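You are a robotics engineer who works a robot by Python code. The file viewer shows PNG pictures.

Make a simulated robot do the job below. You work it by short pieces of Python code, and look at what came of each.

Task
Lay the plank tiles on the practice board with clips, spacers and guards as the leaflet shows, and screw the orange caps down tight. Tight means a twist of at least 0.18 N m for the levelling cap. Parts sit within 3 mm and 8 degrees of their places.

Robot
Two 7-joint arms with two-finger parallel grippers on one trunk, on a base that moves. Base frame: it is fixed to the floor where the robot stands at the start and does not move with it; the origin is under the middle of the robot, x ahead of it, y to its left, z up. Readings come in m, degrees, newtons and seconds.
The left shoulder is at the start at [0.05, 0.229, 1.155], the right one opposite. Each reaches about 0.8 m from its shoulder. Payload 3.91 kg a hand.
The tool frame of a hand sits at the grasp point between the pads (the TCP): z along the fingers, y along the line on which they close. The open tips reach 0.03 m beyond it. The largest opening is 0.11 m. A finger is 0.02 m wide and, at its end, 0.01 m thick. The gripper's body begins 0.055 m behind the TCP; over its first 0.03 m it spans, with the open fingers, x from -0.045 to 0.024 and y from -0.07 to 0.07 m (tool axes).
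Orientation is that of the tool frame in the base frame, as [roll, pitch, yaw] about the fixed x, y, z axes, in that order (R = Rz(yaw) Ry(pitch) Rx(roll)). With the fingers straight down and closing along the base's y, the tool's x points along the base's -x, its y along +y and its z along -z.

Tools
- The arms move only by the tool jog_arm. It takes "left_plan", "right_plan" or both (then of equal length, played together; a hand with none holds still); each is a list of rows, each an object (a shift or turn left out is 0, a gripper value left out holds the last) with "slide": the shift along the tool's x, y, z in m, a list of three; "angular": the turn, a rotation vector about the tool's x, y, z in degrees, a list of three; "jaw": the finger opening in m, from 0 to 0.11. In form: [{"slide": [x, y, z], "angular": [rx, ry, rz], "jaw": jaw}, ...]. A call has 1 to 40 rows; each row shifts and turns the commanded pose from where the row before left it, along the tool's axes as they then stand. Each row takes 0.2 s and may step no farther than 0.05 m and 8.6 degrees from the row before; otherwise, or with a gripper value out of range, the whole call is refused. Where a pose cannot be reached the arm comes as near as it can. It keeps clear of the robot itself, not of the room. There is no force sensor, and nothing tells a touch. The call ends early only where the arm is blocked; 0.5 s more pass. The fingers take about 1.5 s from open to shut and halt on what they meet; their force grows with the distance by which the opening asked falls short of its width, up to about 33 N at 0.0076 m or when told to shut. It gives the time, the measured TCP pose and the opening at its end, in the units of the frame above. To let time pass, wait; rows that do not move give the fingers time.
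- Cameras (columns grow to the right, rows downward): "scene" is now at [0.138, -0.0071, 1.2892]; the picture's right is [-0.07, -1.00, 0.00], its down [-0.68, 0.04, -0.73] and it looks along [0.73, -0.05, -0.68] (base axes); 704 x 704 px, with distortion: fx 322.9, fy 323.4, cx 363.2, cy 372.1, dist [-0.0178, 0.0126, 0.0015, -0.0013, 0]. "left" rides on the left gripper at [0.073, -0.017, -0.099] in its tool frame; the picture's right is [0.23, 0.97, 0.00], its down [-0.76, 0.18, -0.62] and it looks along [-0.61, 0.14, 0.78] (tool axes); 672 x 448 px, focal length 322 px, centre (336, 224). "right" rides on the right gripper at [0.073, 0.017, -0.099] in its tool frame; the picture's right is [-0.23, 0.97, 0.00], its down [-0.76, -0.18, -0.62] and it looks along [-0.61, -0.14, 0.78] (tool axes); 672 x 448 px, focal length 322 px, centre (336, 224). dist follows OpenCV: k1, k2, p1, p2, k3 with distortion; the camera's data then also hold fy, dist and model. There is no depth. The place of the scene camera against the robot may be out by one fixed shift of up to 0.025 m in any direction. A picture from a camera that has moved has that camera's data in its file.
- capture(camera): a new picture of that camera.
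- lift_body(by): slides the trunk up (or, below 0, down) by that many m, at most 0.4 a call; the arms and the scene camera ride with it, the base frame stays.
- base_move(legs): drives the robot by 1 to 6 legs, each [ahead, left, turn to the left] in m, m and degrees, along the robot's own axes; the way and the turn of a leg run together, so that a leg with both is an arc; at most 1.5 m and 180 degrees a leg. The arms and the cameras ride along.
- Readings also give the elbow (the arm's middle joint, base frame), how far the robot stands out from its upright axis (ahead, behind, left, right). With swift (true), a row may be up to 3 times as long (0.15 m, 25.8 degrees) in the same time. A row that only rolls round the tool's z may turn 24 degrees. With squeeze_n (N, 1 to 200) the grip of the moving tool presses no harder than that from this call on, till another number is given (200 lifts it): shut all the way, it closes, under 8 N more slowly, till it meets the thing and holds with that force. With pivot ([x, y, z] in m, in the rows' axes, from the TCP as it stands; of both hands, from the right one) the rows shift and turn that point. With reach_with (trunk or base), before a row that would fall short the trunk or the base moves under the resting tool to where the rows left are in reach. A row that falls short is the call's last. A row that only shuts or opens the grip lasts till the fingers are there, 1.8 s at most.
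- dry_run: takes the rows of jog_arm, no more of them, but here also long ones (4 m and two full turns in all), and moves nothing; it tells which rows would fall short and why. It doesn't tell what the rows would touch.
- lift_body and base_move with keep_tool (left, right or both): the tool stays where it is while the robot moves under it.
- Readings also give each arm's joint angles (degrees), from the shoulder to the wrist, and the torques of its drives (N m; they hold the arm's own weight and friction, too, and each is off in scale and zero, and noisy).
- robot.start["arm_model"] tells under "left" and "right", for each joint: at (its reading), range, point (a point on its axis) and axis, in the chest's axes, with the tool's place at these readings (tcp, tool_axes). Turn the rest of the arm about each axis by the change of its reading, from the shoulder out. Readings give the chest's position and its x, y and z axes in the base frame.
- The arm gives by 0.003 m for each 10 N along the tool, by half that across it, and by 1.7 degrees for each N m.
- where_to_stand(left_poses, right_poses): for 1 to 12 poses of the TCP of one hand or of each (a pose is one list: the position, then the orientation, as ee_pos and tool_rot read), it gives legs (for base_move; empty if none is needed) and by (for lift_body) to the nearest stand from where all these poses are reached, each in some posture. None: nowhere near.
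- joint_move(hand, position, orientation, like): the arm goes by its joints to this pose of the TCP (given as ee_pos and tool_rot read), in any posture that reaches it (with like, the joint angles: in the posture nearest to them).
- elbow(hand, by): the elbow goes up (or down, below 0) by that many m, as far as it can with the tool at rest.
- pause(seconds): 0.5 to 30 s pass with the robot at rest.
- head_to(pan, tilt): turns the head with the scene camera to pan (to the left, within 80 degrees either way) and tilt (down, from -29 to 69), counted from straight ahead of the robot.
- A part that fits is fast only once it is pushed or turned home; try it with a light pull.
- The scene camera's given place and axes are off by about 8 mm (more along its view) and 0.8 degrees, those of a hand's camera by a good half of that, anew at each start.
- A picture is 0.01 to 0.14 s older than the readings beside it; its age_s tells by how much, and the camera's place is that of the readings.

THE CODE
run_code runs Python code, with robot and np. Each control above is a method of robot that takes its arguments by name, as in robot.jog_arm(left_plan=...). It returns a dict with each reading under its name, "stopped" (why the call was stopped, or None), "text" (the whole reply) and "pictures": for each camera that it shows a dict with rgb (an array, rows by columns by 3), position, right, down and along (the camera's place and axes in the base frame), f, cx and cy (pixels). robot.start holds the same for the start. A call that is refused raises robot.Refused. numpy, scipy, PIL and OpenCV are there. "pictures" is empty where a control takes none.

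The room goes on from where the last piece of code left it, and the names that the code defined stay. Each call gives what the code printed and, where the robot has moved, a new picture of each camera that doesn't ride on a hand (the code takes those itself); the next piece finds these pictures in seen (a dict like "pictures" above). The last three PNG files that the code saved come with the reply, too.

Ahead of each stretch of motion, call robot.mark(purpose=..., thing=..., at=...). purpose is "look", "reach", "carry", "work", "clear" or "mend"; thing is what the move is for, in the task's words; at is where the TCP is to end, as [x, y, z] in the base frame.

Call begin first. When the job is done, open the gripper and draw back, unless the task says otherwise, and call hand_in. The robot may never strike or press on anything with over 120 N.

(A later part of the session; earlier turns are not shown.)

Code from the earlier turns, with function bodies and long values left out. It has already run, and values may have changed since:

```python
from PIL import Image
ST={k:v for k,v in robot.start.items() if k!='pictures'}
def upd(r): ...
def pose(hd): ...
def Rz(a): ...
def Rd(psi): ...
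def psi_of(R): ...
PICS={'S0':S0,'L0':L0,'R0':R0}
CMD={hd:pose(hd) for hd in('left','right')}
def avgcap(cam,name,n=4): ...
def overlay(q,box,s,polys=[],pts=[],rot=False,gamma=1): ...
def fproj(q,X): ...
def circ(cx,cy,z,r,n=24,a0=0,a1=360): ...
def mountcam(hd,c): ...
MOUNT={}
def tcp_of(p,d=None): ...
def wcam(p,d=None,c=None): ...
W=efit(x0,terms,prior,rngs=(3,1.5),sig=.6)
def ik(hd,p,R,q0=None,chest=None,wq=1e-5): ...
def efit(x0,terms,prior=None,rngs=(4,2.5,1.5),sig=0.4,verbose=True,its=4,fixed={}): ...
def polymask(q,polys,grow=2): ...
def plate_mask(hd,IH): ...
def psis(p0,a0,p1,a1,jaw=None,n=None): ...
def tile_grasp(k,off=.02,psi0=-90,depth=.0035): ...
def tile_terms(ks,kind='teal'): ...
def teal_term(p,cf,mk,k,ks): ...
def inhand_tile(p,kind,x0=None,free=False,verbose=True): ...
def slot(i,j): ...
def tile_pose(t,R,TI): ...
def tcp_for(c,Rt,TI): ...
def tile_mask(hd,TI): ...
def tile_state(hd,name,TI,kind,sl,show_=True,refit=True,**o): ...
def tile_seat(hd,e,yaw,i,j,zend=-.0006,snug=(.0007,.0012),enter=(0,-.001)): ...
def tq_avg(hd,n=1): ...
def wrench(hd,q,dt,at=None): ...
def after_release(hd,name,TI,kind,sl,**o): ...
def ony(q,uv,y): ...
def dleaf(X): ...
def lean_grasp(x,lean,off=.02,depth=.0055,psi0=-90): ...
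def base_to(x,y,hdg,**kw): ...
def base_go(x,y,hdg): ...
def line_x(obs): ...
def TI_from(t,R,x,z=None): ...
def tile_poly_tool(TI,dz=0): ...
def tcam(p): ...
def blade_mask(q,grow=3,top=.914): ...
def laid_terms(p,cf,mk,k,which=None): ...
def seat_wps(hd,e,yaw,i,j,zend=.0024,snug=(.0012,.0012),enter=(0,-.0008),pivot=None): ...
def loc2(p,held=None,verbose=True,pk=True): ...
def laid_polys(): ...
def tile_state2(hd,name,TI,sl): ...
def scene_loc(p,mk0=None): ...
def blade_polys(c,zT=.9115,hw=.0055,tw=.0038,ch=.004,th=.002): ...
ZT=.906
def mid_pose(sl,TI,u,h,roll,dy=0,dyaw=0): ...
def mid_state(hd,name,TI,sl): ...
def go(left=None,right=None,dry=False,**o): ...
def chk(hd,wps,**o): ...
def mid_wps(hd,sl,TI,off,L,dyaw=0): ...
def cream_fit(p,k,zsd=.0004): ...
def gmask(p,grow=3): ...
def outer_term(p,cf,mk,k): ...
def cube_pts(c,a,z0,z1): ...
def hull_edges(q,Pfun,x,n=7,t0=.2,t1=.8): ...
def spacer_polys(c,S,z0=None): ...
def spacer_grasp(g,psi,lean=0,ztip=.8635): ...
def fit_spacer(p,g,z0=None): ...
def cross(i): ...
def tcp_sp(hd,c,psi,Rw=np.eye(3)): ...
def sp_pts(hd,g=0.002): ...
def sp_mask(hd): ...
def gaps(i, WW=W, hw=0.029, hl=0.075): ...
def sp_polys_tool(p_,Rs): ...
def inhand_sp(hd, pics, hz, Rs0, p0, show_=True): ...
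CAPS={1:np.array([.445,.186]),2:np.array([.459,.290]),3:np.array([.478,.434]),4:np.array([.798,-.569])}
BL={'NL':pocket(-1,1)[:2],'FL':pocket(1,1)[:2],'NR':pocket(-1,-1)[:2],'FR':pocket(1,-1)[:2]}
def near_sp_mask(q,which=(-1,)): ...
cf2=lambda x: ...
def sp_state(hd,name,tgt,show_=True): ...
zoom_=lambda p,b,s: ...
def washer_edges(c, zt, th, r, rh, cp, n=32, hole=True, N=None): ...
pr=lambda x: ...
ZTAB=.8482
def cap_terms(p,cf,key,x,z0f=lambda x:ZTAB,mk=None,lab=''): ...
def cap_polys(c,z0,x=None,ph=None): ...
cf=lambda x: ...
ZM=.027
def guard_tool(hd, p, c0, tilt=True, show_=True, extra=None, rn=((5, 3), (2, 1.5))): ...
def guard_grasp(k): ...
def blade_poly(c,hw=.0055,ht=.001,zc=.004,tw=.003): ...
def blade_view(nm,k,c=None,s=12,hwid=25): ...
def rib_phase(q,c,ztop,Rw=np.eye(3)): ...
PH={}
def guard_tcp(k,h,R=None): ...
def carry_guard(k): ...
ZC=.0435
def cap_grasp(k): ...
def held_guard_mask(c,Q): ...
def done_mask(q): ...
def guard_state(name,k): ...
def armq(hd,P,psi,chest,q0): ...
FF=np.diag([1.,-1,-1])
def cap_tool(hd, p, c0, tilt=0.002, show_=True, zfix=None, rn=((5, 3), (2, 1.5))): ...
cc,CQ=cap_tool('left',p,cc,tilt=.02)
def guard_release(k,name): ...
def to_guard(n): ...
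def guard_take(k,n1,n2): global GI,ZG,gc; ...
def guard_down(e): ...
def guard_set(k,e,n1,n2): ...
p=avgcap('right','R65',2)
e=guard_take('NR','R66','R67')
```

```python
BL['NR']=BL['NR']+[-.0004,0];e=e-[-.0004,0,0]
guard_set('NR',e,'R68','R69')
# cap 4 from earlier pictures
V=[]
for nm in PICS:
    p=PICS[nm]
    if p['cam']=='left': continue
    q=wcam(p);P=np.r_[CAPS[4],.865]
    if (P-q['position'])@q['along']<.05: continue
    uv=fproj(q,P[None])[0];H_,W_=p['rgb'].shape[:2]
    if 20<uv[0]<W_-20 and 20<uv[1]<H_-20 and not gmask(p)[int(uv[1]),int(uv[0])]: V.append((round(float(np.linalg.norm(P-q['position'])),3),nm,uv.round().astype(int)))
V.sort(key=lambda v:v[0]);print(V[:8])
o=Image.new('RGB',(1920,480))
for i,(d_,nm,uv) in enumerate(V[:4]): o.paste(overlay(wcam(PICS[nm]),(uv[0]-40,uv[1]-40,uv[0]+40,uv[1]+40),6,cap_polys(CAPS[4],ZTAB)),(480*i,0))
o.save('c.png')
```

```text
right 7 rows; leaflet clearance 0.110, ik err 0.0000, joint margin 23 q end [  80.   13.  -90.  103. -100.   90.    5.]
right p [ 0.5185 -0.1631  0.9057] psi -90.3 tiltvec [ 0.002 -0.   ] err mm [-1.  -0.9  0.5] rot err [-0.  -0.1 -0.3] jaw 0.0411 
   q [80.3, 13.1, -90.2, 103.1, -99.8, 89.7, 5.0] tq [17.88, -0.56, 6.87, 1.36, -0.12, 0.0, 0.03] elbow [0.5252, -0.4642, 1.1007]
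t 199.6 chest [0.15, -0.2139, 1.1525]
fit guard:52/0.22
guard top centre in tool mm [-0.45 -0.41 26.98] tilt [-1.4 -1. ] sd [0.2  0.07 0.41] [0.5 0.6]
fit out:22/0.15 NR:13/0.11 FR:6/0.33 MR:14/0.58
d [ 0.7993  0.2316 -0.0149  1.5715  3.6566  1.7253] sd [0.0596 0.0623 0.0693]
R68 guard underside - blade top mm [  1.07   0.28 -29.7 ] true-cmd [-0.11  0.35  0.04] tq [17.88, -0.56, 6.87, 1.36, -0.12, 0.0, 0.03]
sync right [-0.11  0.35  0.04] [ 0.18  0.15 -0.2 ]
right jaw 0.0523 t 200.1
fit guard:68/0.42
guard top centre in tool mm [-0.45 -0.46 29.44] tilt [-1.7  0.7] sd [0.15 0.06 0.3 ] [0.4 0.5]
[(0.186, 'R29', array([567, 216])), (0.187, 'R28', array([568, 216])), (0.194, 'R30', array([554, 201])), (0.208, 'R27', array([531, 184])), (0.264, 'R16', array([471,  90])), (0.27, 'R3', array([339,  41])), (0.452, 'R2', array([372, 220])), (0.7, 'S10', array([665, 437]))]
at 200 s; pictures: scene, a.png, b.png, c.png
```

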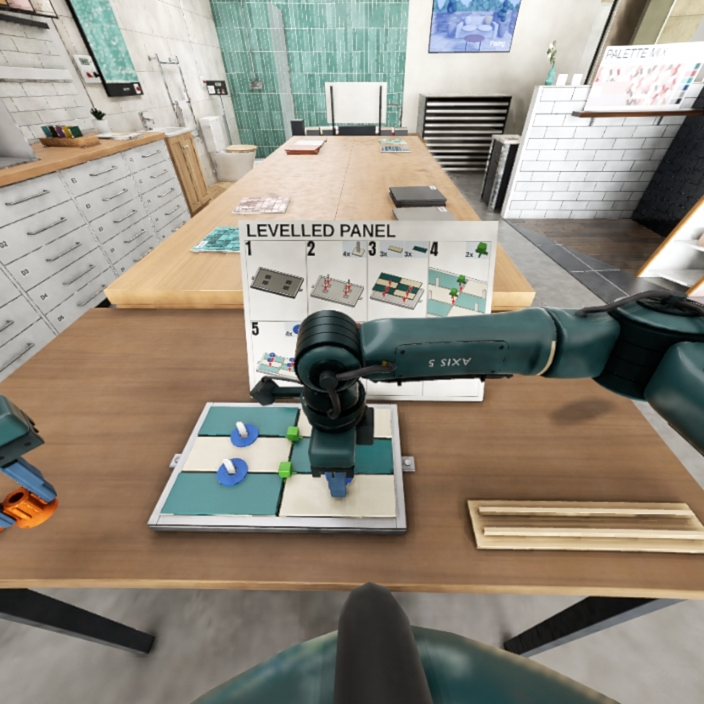

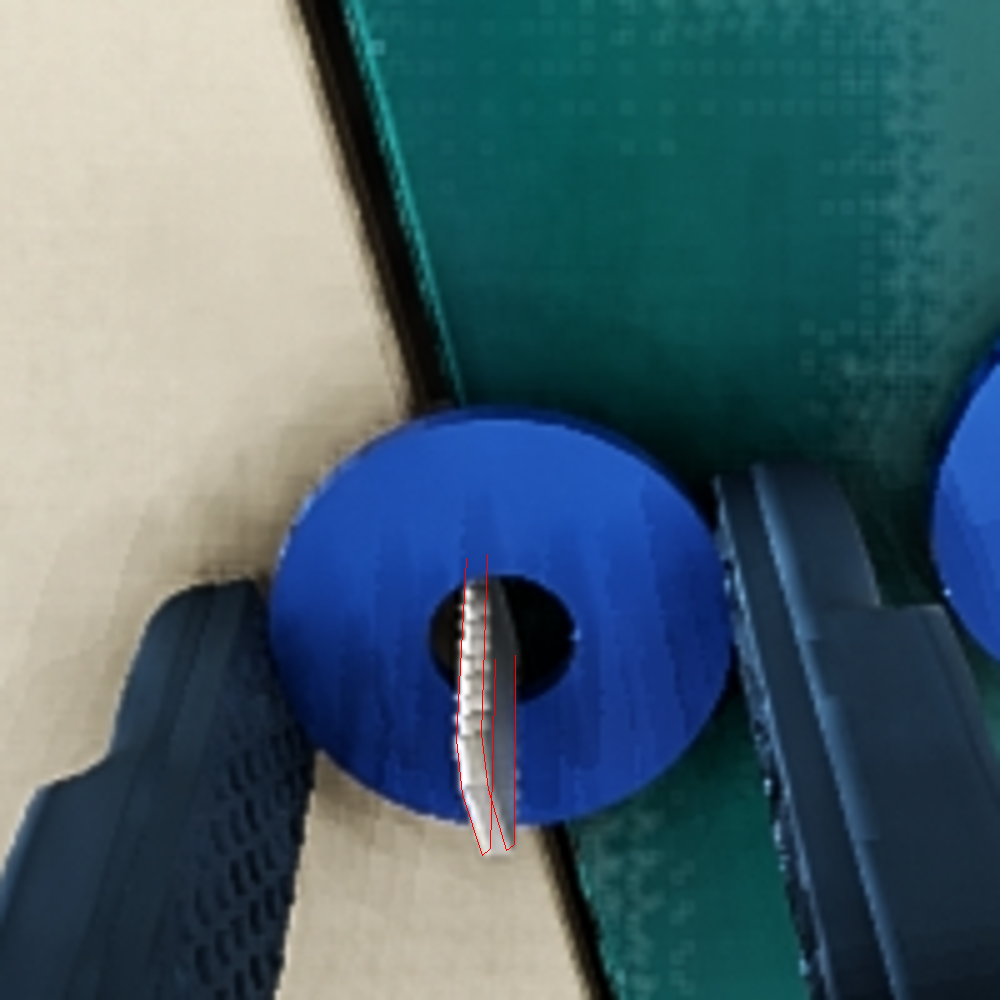

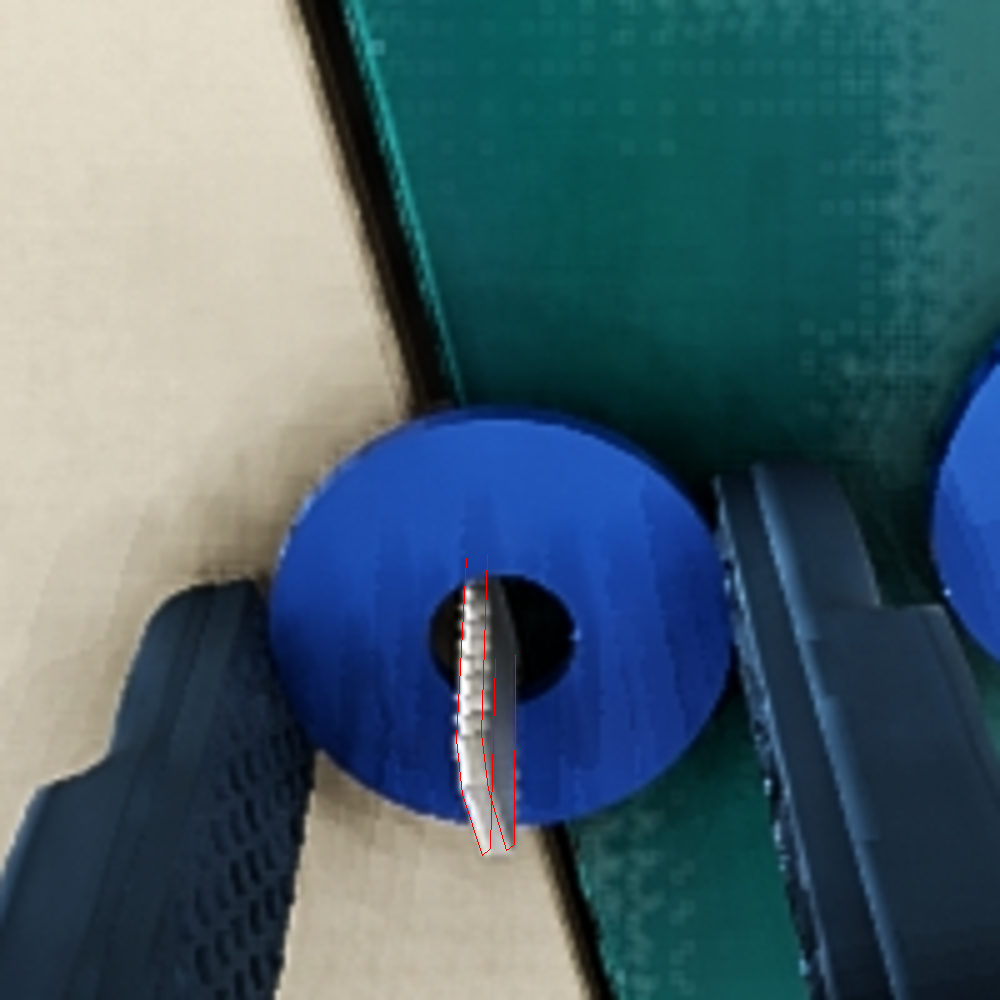

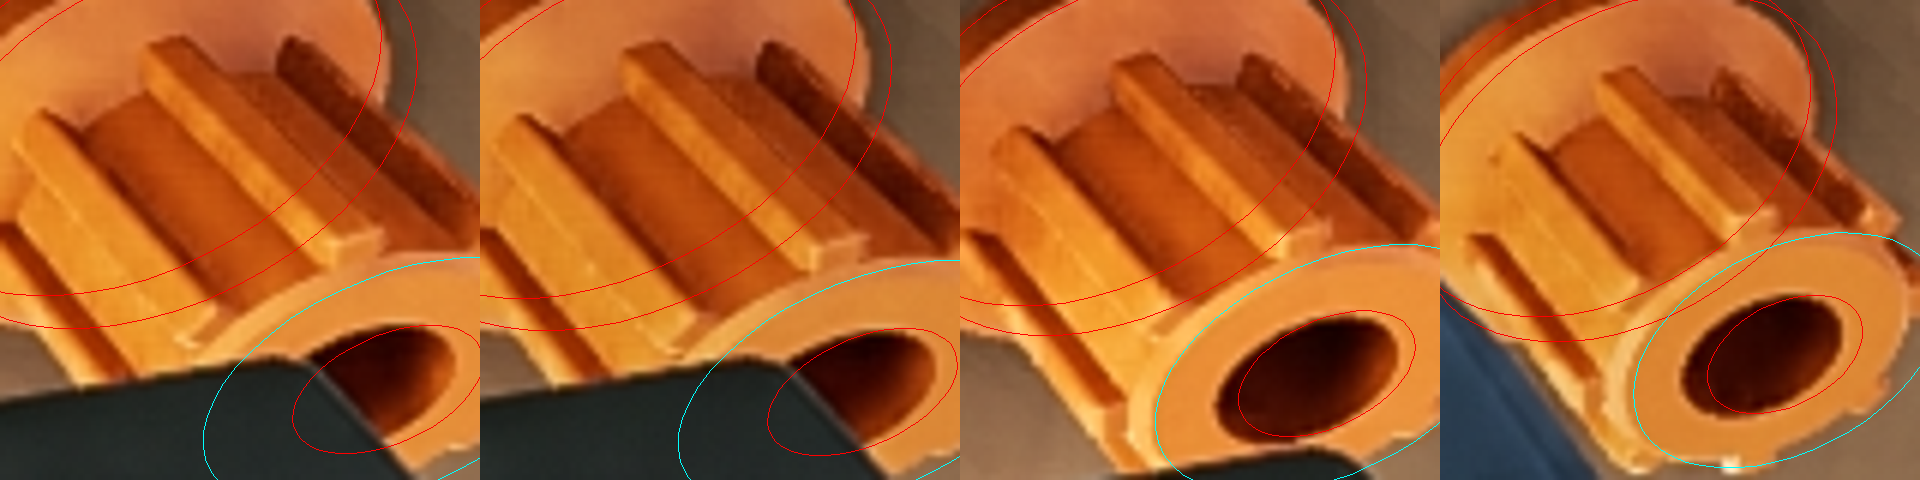

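```python
x={'c4':CAPS[4]+[-.001,.002]}
for rn in((7,4),(2,1.5)):
    T=[]
    for nm in('R27','R16','R3','S23'):
        q_=wcam(PICS[nm]);T+=cap_terms(PICS[nm],lambda x,q_=q_:q_,'c4',{**W,**x},lab=nm)
    x={'c4':efit(x,T,rngs=rn,fixed=W)['c4']}
W['c4']=x['c4'];print(W['c4'])
for nm in('R27','R16','R3'): print(nm,rib_phase(wcam(PICS[nm]),W['c4'],ZTAB+W['ch']))
PH[4]=rib_phase(wcam(R3),W['c4'],ZTAB+W['ch'])[0]
o=Image.new('RGB',(1920,640))
for i,nm in enumerate(('R27','R16','R3')):
    q_=wcam(PICS[nm]);uv=fproj(q_,np.r_[W['c4'],.868][None])[0].astype(int);o.paste(overlay(q_,(uv[0]-53,uv[1]-53,uv[0]+53,uv[1]+53),6,cap_polys(W['c4'],ZTAB,ph=PH[4])),(640*i,0))
o.save('a.png')
p=avgcap('left','L56',2);cc,CQ=cap_tool('left',p,cc,tilt=.01,zfix=.0435,show_=False)
for k in('FL','NL','NR'):
    q_,e_=ik('left',np.r_[BL[k],.93],Rd(50));print(k,q_.round(0),e_)
q_,e_=ik('right',np.r_[BL['FR'],.93],Rd(-90));print(q_.round(0))
```

```text
fit R27fl:16/0.26 R27hole:20/0.35 R16fl:24/2.45 R16hole:20/1.92 R3fl:24/0.88 R3hole:20/0.82 S23fl:22/0.40 S23hole:20/0.17
fit R27fl:17/0.31 R27hole:20/0.42 R16fl:25/2.56 R16hole:18/1.88 R3fl:24/0.74 R3hole:20/0.69 S23fl:23/0.36 S23hole:20/0.18
[ 0.796  -0.5687]
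R27 (np.float64(11.521586968991597), np.float64(0.3674594542665894))
R16 (np.float64(10.31266227974657), np.float64(0.1382889721666541))
R3 (np.float64(10.3249035610585), np.float64(0.3212976725532542))
fit flange:22/0.20 bore:24/0.55
cap underside in tool mm [-0.26  0.27 43.28] tilt [-0.18  0.02] sd [0.1  0.1  0.19] [0.2 0.2]
FL [ 77.  42. -79. 106.  81. -94. 107.] 2.0289585817478415e-06
NL [ 75.  48. -79. 120.  81. -95. 115.] 2.142421942029382e-06
NR [ 77.  20. -82. 110.  79. -97. 133.] 3.1353929512549044e-06
[ 83.  12. -88.  91. -97.  91.  -6.]
at 200 s; pictures: a.png
```

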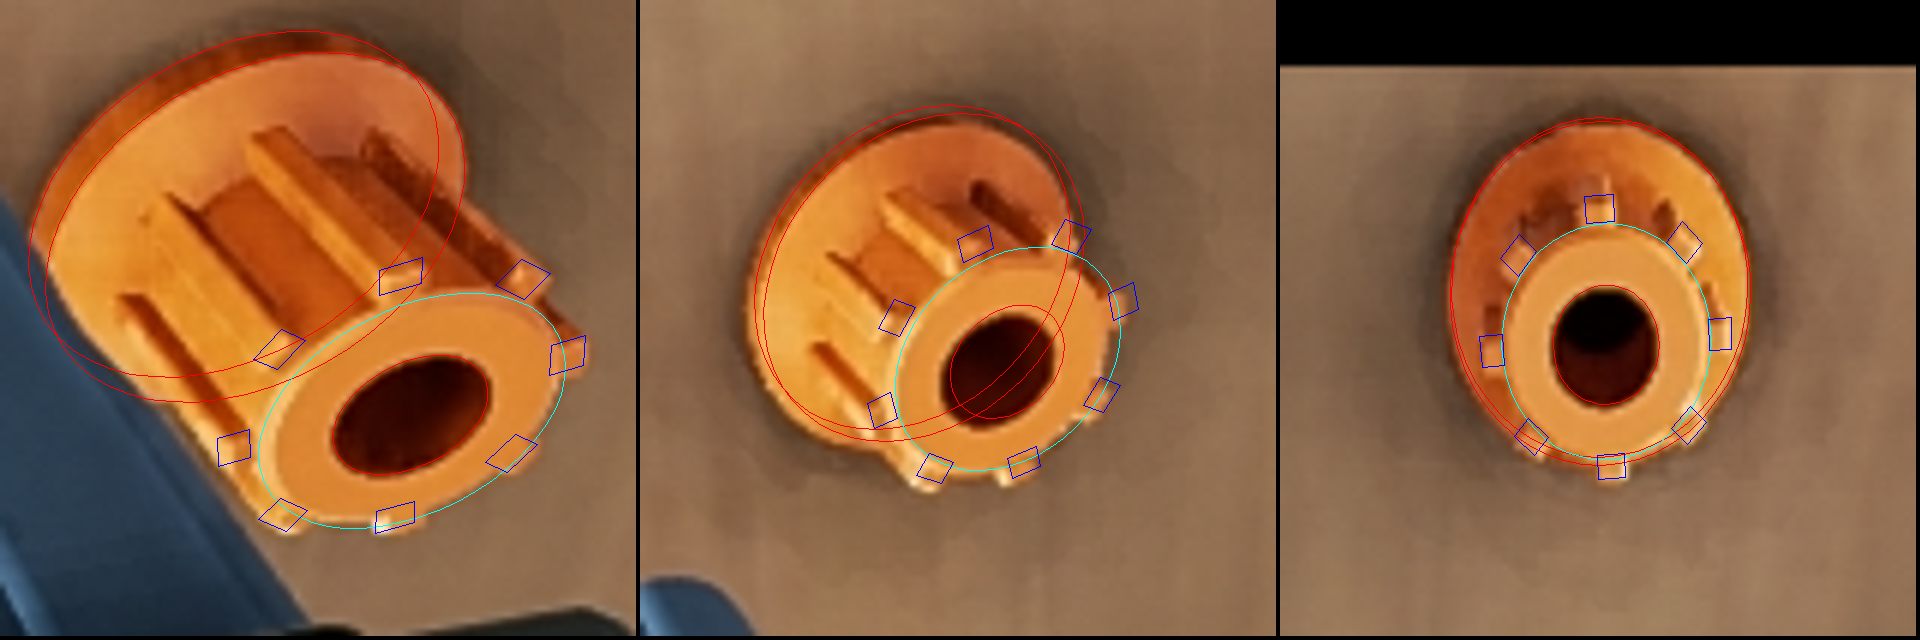

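```python
CI={'left':np.array([-.0002,.0001,.0434])}
def cap_tcp(hd,k,h,psi): R=Rd(psi);return np.r_[BL[k],ZT+h]-R@CI[hd]
c=CMD['right'][0];g=cap_grasp(4);ps4=PH[4]+22.5-45
wr=[(np.r_[c[:2],.957],None,None,.022),(np.r_[.62,-.44,.962],Rd(-50),.046),(g+[-.012,.004,.05],Rd(ps4),None),(g+[0,0,.03],None,None,.025),(g,None,None,.015)]
cl=CMD['left'][0];hv=cap_tcp('left','FL',.003,107)
wl=[(np.r_[.50,.11,.966],Rd(72),None,.025),(hv+[-.006,.008,.013],Rd(107),None,.025),(hv,None,None,.01)]
a_,b_=chk('right',wr,blend=.015),chk('left',wl,blend=.015);assert min(a_,b_)>.012
print(go(left=wl,right=wr,blend=.015,dry=True)['stopped'])
```

```text
right 19 rows; leaflet clearance 0.035, ik err 0.0000, joint margin 8 q end [  82.   34.  -86.   33.  -94.   84. -164.]
left 12 rows; leaflet clearance 0.077, ik err 0.0000, joint margin 8 q end [ 77.  42. -75. 106.  82. -98. 164.]
19 rows: every row is in reach
None
at 200 s; pictures: scene
```

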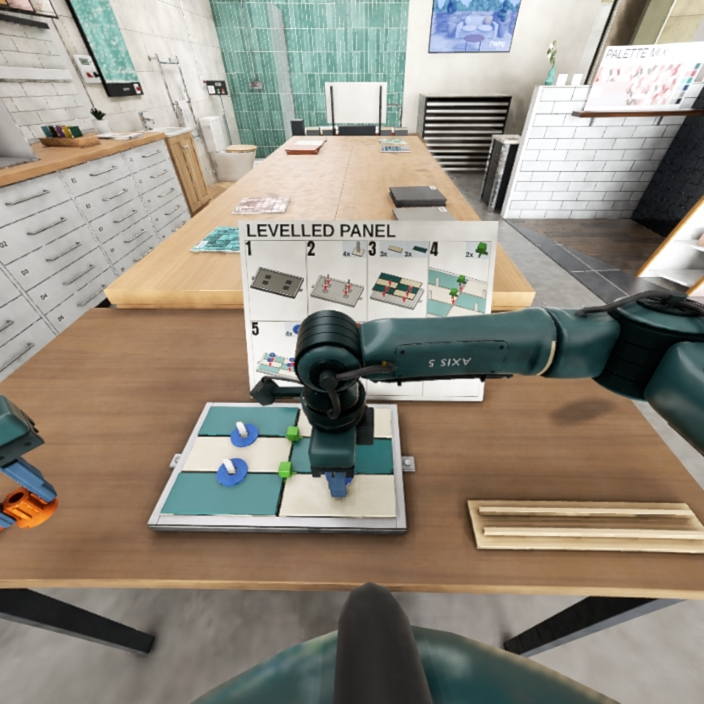

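```python
robot.mark(purpose='carry',thing='orange cap',at=[float(v) for v in hv])
go(left=wl,right=wr,blend=.015)
CC={'left':cc}
def held_cap_mask(hd,c):
    return polymask(mountcam(hd,MOUNT[hd]),[c+np.r_[circ(0,0,0,.02)[0],circ(0,0,.005,.02)[0],circ(0,0,.035,.0152)[0]]@FF.T],2)
def cap_state(hd,name,k,show_=True,free=False):
    p=avgcap(hd,name,2);c,Q=cap_tool(hd,p,CC[hd],tilt=.01,zfix=None if free else CI[hd][2],show_=False)
    t,R=loc2(p,held_cap_mask(hd,c)|done_mask(wcam(p,np.zeros(6))),pk=False)
    e=t+R@c-np.r_[BL[k],ZT];p['e']=e
    print(name,'cap underside - blade top mm',(e*1e3).round(2),'axis deg',np.degrees((R@Q)[:2,2]).round(2),'psi %.1f'%psi_of(R),'true-cmd',((t-CMD[hd][0])*1e3).round(2),'tq',ST[hd+'_joint torques'],'jaw',ST[hd+'_gripper_width'])
    if show_: overlay(wcam(p),(0,0,672,330),2,blade_poly(BL[k])+laid_polys(),gamma=1.2).save('a.png')
    return e
e=cap_state('left','L57','FL');Image.open('a.png').save('b.png')
p=avgcap('right','R70',2);CC['right'],Q=cap_tool('right',p,[0,0,ZC]);print(tcp_of(p)[0],p['fk'][0])
```

```text
left p [ 0.5792 -0.0103  0.952 ] psi 107.0 tiltvec [0.002 0.001] err mm [-0.5 -0.9 -0.4] rot err [ 0.  -0.1  0. ] jaw 0.026 
   q [76.0, 41.7, -74.5, 106.1, 81.5, -98.7, 164.7] tq [11.51, 1.35, 6.37, 1.69, -0.15, 0.12, -0.11] elbow [0.4055, 0.2308, 1.1007]
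right p [ 0.7952 -0.5696  0.8919] psi -12.2 tiltvec [ 0.002 -0.   ] err mm [-0.8 -0.9  0.2] rot err [-0.  -0.1 -0. ] jaw 0.0461 
   q [80.8, 34.0, -83.4, 33.7, -95.3, 84.3, -163.6] tq [22.86, 2.26, 3.71, 1.1, -0.01, 0.04, 0.03] elbow [0.4962, -0.5725, 1.1133]
t 204.4 chest [0.1499, -0.2134, 1.1542]
fit flange:23/0.27 bore:24/0.50
cap underside in tool mm [-0.41 -0.   43.22] tilt [ 0.18 -0.29] sd [0.09 0.09 0.18] [0.2 0.2]
fit out:50/0.21 NL:24/0.26 NR:11/1.18 FL:24/0.37 MR:9/0.27 ML:14/0.68
d [ 0.8237 -0.8045  0.3691  1.5364 -0.7034  1.8946] sd [0.089  0.1071 0.0733]
L57 cap underside - blade top mm [-0.63 -2.1   2.91] axis deg [-0.2  -0.48] psi 107.1 true-cmd [-0.75 -2.44 -0.27] tq [11.51, 1.35, 6.37, 1.69, -0.15, 0.12, -0.11] jaw 0.026
fit flange:38/0.19 bore:24/0.42
cap underside in tool mm [-1.98  0.64 43.39] tilt [0.09 0.  ] sd [0.11 0.05 0.23] [0.1 0.1]
[ 0.7946 -0.5689  0.8911] [ 0.7952 -0.5693  0.8928]
at 204 s; pictures: scene, b.png, a.png
```

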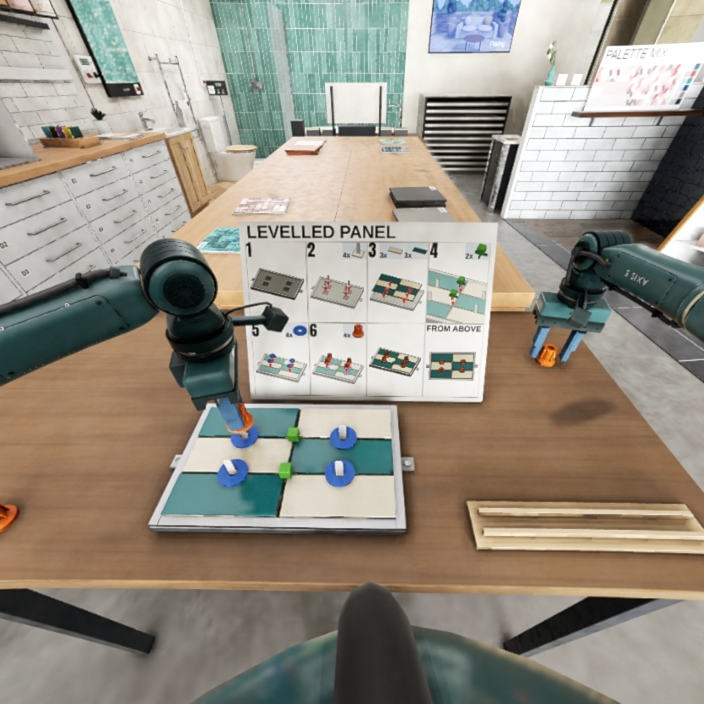

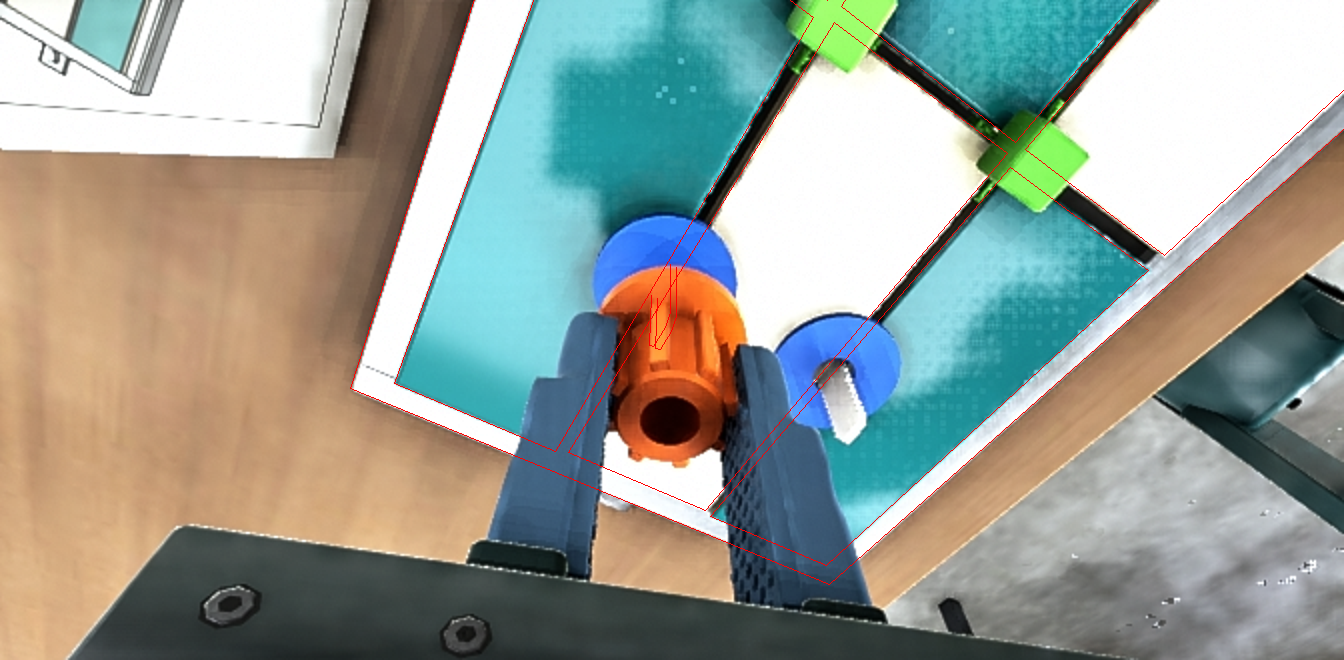

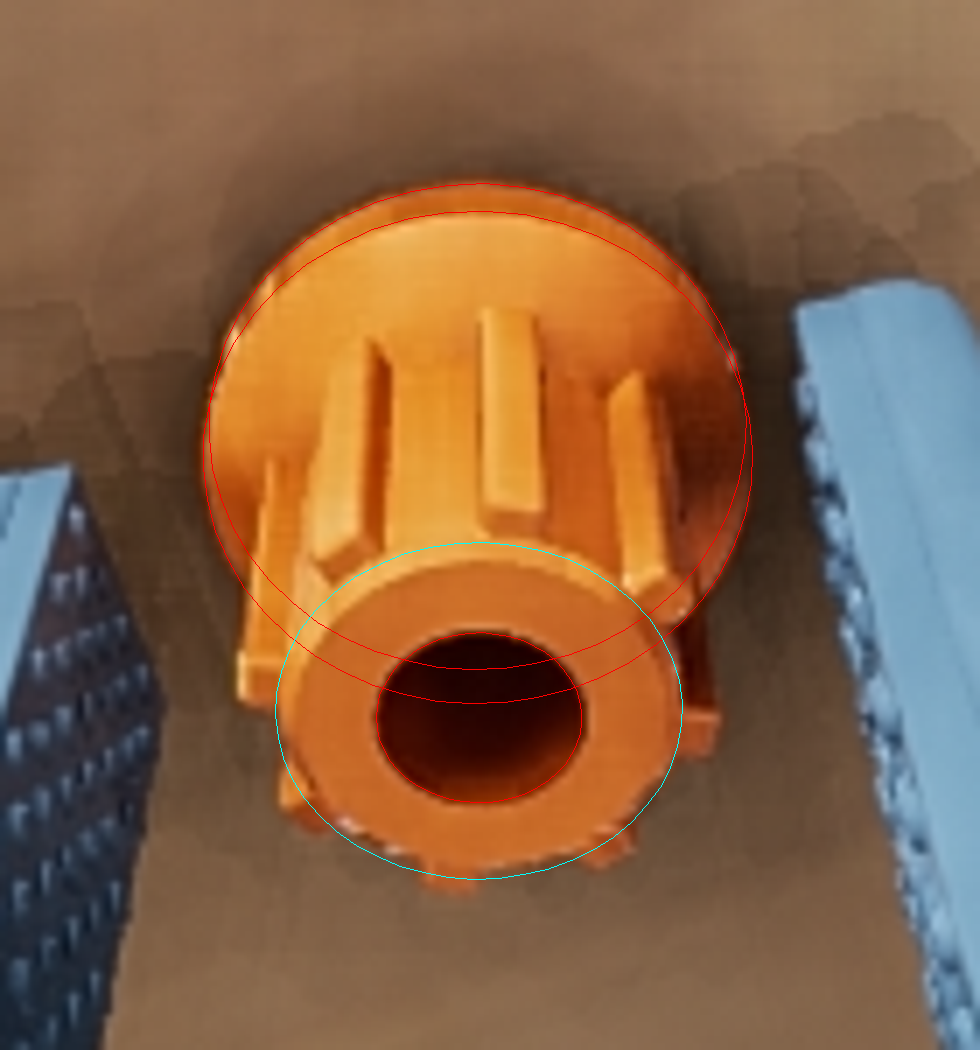

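```python
c=CMD['left'][0];c1=c-np.r_[e[:2],0];z=c[2]-e[2]
wl=[(np.r_[c1[:2],z+.0008],None,None,.002),(np.r_[c1[:2],z-.006],None,None,.0035)]
cr,Rr=CMD['right'];wr=[(cr+Rr@np.r_[CC['right'][:2],0],None,None)]
robot.mark(purpose='carry',thing='orange cap',at=[float(v) for v in wl[-1][0]])
go(left=wl,right=wr,blend=0)
e=cap_state('left','L58','FL');print(wrench('left',L58['q'],np.array(L58['tq'])-L57['tq']));Image.open('a.png').save('b.png')
p=avgcap('right','R71',2);CC['right'],Q=cap_tool('right',p,[0,0,ZC],show_=False)
```

```text
left p [ 0.58   -0.008   0.9427] psi 107.0 tiltvec [0.001 0.002] err mm [-0.4 -0.7 -0.8] rot err [ 0.1 -0.1 -0. ] jaw 0.026 
   q [75.0, 42.0, -74.9, 105.9, 80.5, -97.7, 164.1] tq [11.32, 1.48, 6.3, 1.81, -0.22, 0.21, -0.1] elbow [0.4003, 0.2296, 1.0965]
right p [ 0.797  -0.5697  0.8921] psi -12.2 tiltvec [0.002 0.001] err mm [-1.  -1.3  0.4] rot err [ 0.1 -0.1 -0. ] jaw 0.0461 
   q [80.9, 33.1, -83.4, 32.0, -95.3, 84.2, -164.4] tq [22.92, 1.71, 3.63, 0.49, -0.01, 0.04, 0.0] elbow [0.4974, -0.5659, 1.1135]
t 205.8 chest [0.15, -0.2133, 1.1542]
fit flange:24/0.14 bore:24/0.51
cap underside in tool mm [-0.32  0.08 43.21] tilt [ 0.06 -0.17] sd [0.09 0.08 0.18] [0.2 0.2]
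fit out:48/0.20 NL:25/0.14 NR:11/1.26 FL:24/0.33 MR:9/0.40 ML:15/0.66
d [ 0.5901 -1.1286 -0.148   1.0831 -0.5678  1.7853] sd [0.0775 0.0954 0.0679]
L58 cap underside - blade top mm [-0.01  0.23 -6.66] axis deg [-0.11 -0.35] psi 107.1 true-cmd [-0.7  -2.12 -0.95] tq [11.32, 1.48, 6.3, 1.81, -0.22, 0.21, -0.1] jaw 0.026
(array([ 0.79, -0.35,  0.63,  0.12,  0.28, -0.01]), array([1.59, 1.31, 0.79, 0.29, 0.35, 0.04]))
fit flange:37/0.18 bore:24/0.43
cap underside in tool mm [ 0.07 -0.23 43.09] tilt [ 0.09 -0.  ] sd [0.11 0.05 0.23] [0.1 0.1]
at 206 s; pictures: scene, a.png, b.png
```

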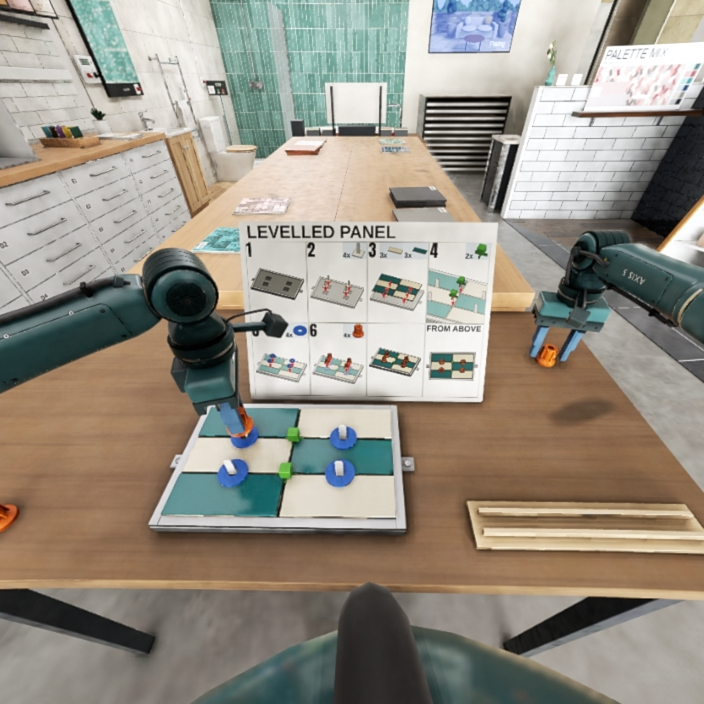

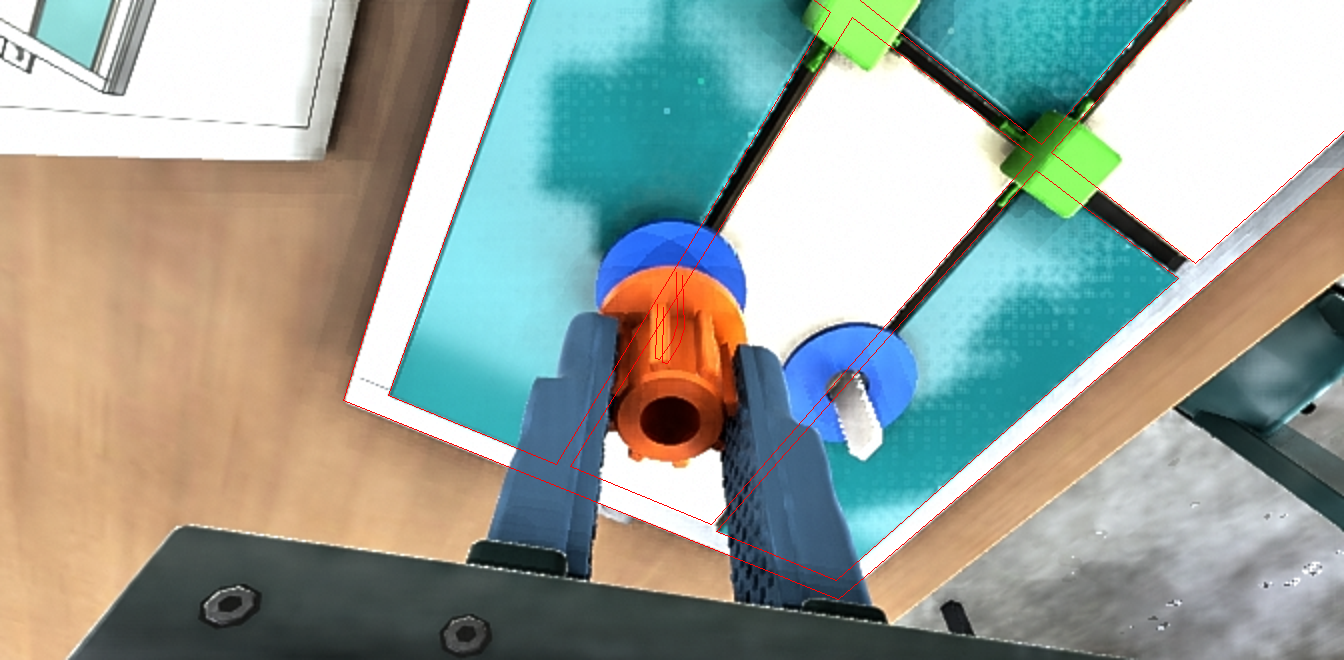

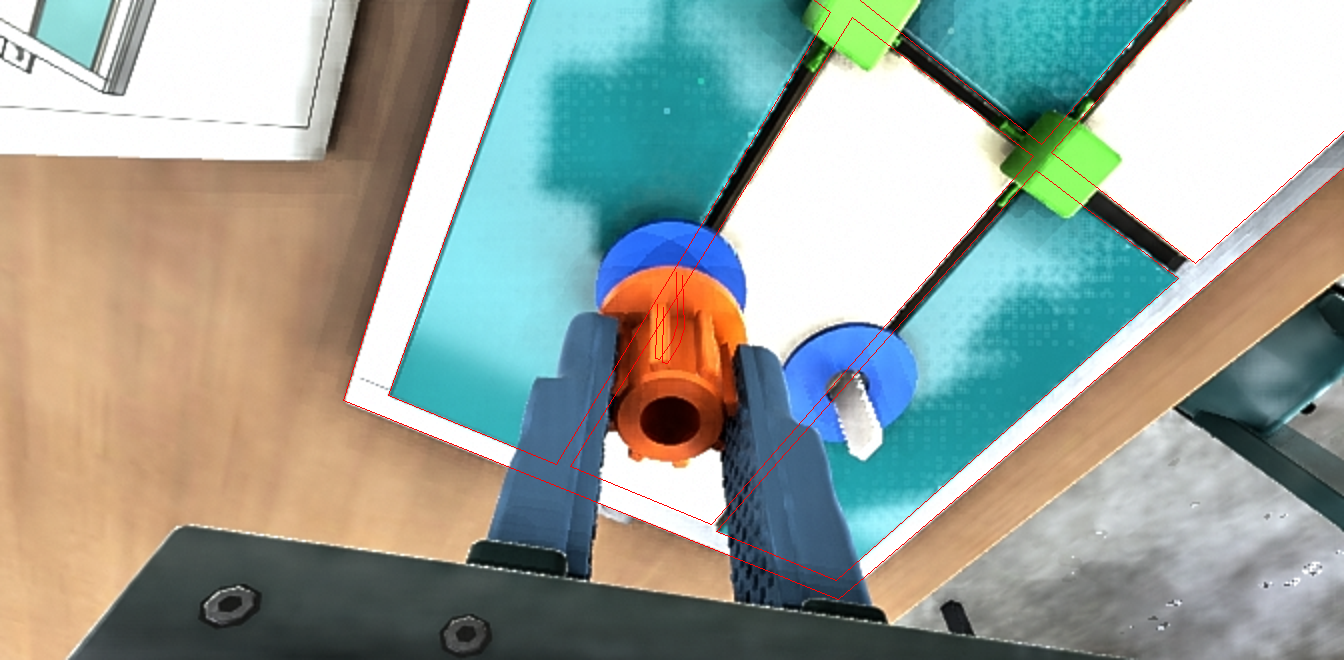

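```python
n=59;first=True
while e[2]>-.030:
    c=CMD['left'][0]+[0,0,-.007]
    robot.mark(purpose='carry',thing='orange cap',at=[float(v) for v in c])
    go(left=[(c,None,None,.0035)],right=[(CMD['right'][0],None,0.0)] if first else None,blend=0,ease=False,quiet=True,kw={'squeeze_n':20});first=False
    e0=e;e=cap_state('left','L%d'%n,'FL');p=PICS['L%d'%n];w_=wrench('left',p['q'],np.array(p['tq'])-L57['tq'])[0];print(w_);n+=1
    if e0[2]-e[2]<.0055 or w_[2]>4: break
print(ST['right_gripper_width'],n)
```

```text
fit flange:24/0.17 bore:24/0.52
cap underside in tool mm [-0.28  0.07 43.2 ] tilt [ 0.08 -0.11] sd [0.09 0.08 0.18] [0.2 0.2]
fit out:49/0.24 NL:25/0.28 NR:11/1.19 FL:24/0.33 MR:9/0.39 ML:14/0.74
d [ 0.3385 -1.5179 -0.5622  1.7785 -1.2469  2.3256] sd [0.0707 0.0892 0.0642]
L59 cap underside - blade top mm [  0.     0.11 -13.33] axis deg [-0.2  -0.26] psi 107.1 true-cmd [-0.75 -2.18 -0.61] tq [11.2, 1.74, 6.28, 1.8, -0.17, 0.2, -0.15] jaw 0.026
[ 1.18 -1.15  0.72  0.31  0.32  0.04]
fit flange:24/0.15 bore:24/0.53
cap underside in tool mm [-0.27  0.07 43.2 ] tilt [ 0.07 -0.09] sd [0.09 0.08 0.18] [0.2 0.2]
fit out:49/0.26 NL:25/0.30 NR:11/1.41 FL:24/0.31 MR:9/0.48 ML:14/0.51
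d [ 1.0806 -1.8601 -0.2992  1.5834 -1.5122  1.4245] sd [0.0665 0.0836 0.062 ]
L60 cap underside - blade top mm [  0.04   0.25 -17.78] axis deg [-0.17 -0.26] psi 107.1 true-cmd [-0.69 -2.04  1.93] tq [9.48, 1.09, 5.3, 1.31, -0.28, 0.33, -0.14] jaw 0.026
[-1.22  0.6   4.81 -0.03 -0.04  0.03]
0.026 61
at 207 s; pictures: scene, a.png
```

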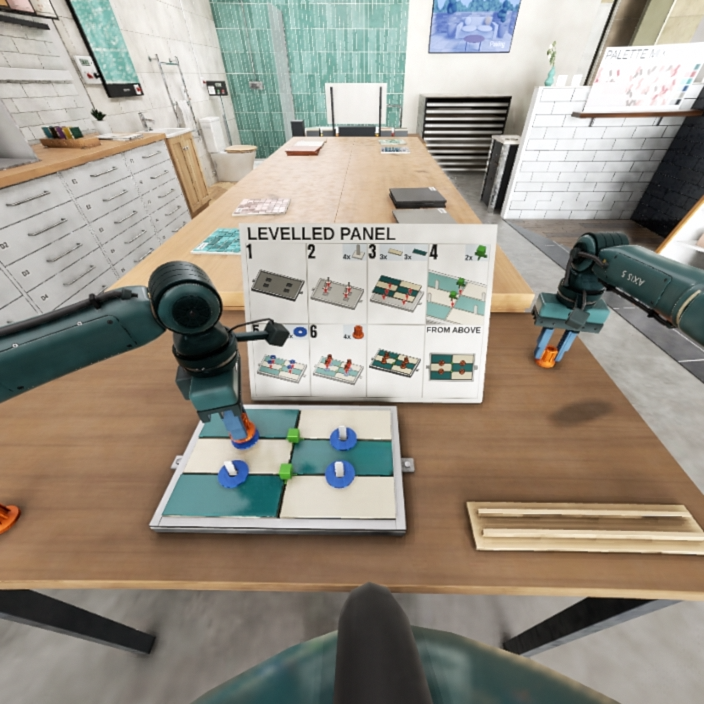

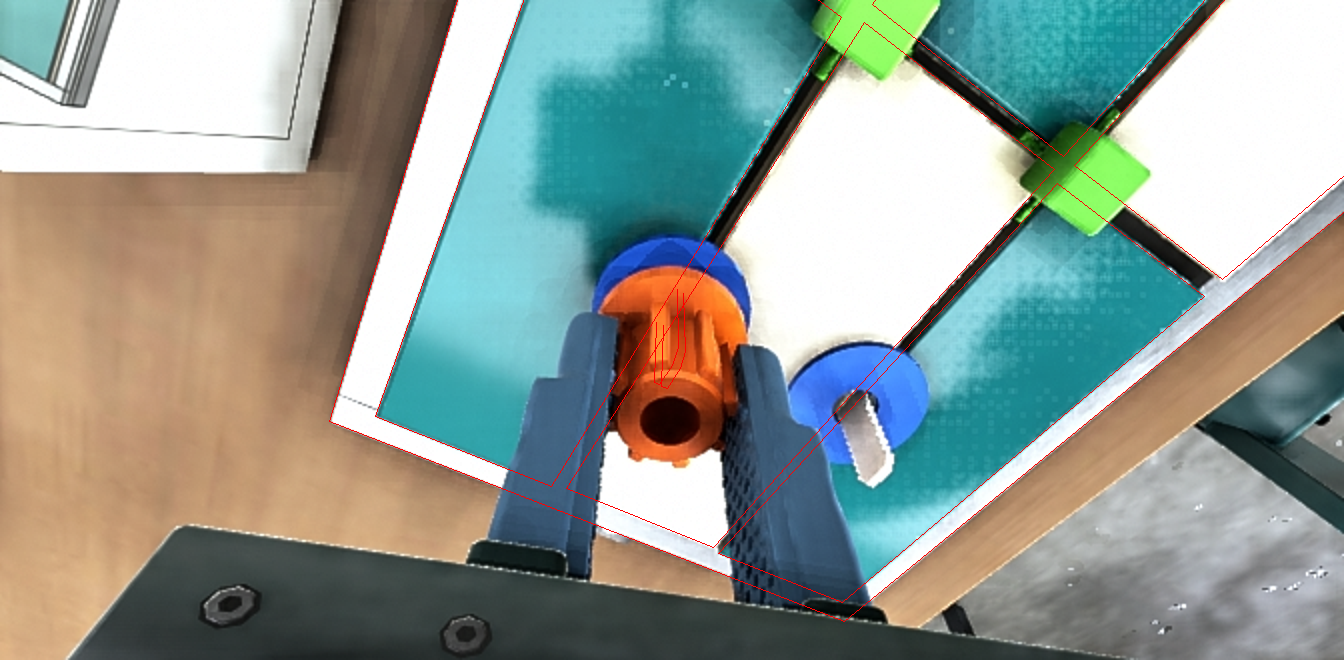

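```python
def turn(hd,ang,dz=0,dxy=(0,0),step=22.5,jaw=None,kw={}):
    # clockwise from above for ang>0 (psi falls); dz>0 goes down
    n=int(np.ceil(abs(ang)/step-1e-9));p,R=CMD[hd];rows=[];mv=abs(dz)>0 or np.any(dxy)
    for i in range(n):
        d=np.r_[dxy,-dz]/n;row={'angular':[0,0,ang/n]}
        if mv: row['slide']=(R.T@d).tolist()
        if jaw is not None: row['jaw']=jaw
        rows.append(row);p=p+d;R=R@Rz(ang/n)
    k=dict(kw)
    if mv and abs(ang)/n>8.5: k['swift']=True
    r=upd(robot.jog_arm(**{hd+'_plan':rows},**k));CMD[hd]=(p,R)
    if r['stopped']: print('STOPPED',r['stopped'],r['text'])
    t,Rm=pose(hd);print(hd,'turn',ang,'psi %.1f'%psi_of(Rm),'lag %.1f'%((psi_of(Rm)-psi_of(R)+180)%360-180),'err',((t-p)*1e3).round(1),'q7',ST[hd+'_joint angles'][6],'tq7',ST[hd+'_joint torques'][6],'jaw',ST[hd+'_gripper_width'],'t',ST['time_s'])
    return r
robot.mark(purpose='work',thing='orange cap',at=[float(v) for v in CMD['left'][0]-[0,0,.012]])
turn('left',90)
e=cap_state('left','L61','FL');print(wrench('left',L61['q'],np.array(L61['tq'])-L57['tq']))
```

```text
left turn 90 psi 17.2 lag 0.2 err [-1.3 -0.9  0.7] q7 74.4 tq7 -0.19 jaw 0.026 t 208.7
fit flange:24/0.19 bore:24/0.59
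cap underside in tool mm [-0.19 -0.02 43.2 ] tilt [0.21 0.05] sd [0.09 0.08 0.18] [0.2 0.2]
fit out:48/0.08 NL:20/0.24 FL:31/0.15 FR:14/0.25 MR:8/0.43 ML:17/0.85
d [-0.2325 -0.5614  1.0172  1.0818  1.1473  1.0038] sd [0.0648 0.0824 0.05  ]
L61 cap underside - blade top mm [ -0.7    0.01 -18.59] axis deg [-0.13  0.17] psi 17.3 true-cmd [-1.75 -2.    1.12] tq [10.07, 0.87, 5.0, 1.05, -0.24, 0.19, -0.19] jaw 0.026
(array([-3.09,  1.34,  4.56, -0.29, -0.56,  0.08]), array([1.59, 1.3 , 0.78, 0.29, 0.35, 0.04]))
at 209 s; pictures: scene, a.png
```

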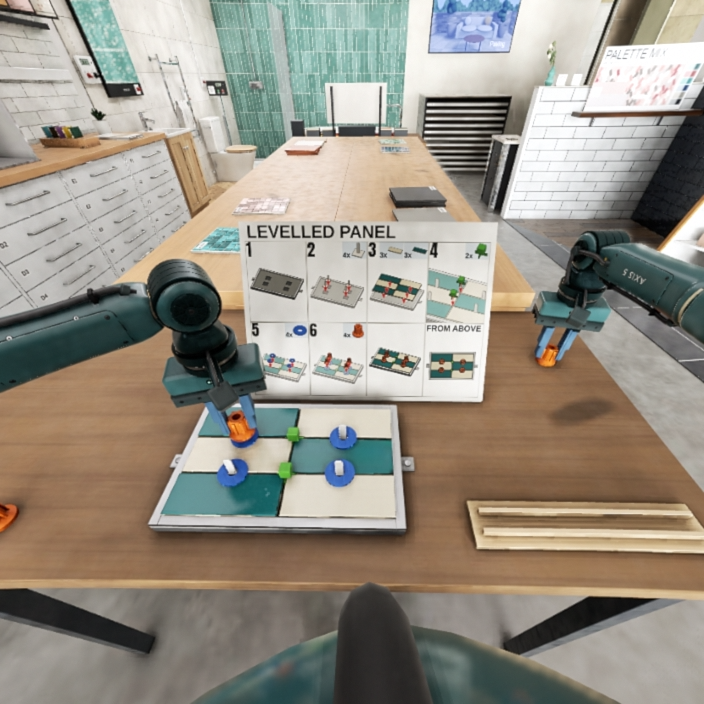

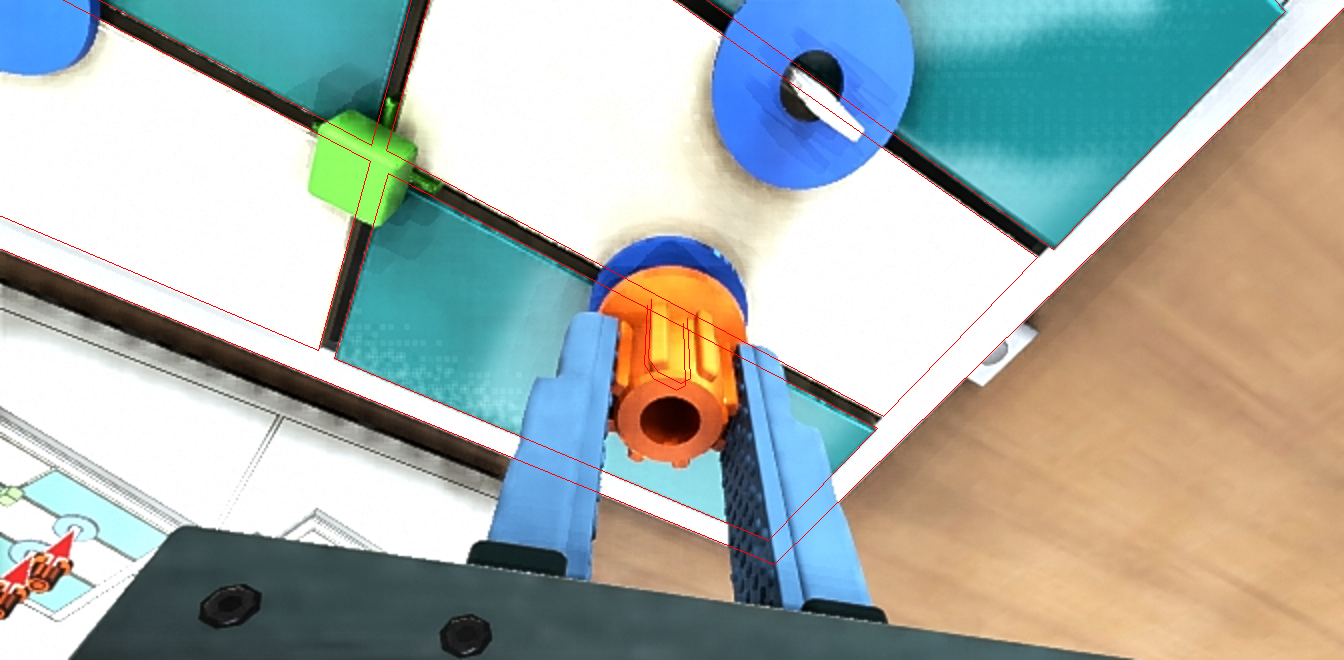

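```python
turn('left',120,dz=.0011,dxy=(.0005,0),step=24)
e=cap_state('left','L62','FL');print(wrench('left',L62['q'],np.array(L62['tq'])-L57['tq']))
```

```text
left turn 120 psi -102.9 lag 0.1 err [-2.1 -2.4  1. ] q7 -45.7 tq7 -0.18 jaw 0.026 t 210.0
fit flange:24/0.08 bore:24/0.51
cap underside in tool mm [-0.32 -0.01 43.17] tilt [ 0.17 -0.16] sd [0.09 0.07 0.18] [0.2 0.2]
fit out:32/0.17 NL:31/0.25 NR:10/0.36 FL:18/0.24 MR:3/0.39 ML:14/0.59
d [ 0.6371  1.6804  0.0134 -1.1783  1.4008  1.1854] sd [0.0835 0.1711 0.0675]
L62 cap underside - blade top mm [ -0.13   0.58 -19.72] axis deg [0.51 0.4 ] psi -102.8 true-cmd [-1.1  -0.84  1.06] tq [10.83, 1.29, 5.02, 0.54, -0.85, 0.07, -0.18] jaw 0.026
(array([-4.74,  0.55,  4.58, -0.54, -0.48,  0.08]), array([1.59, 1.29, 0.77, 0.29, 0.35, 0.04]))
at 210 s; pictures: scene, a.png
```

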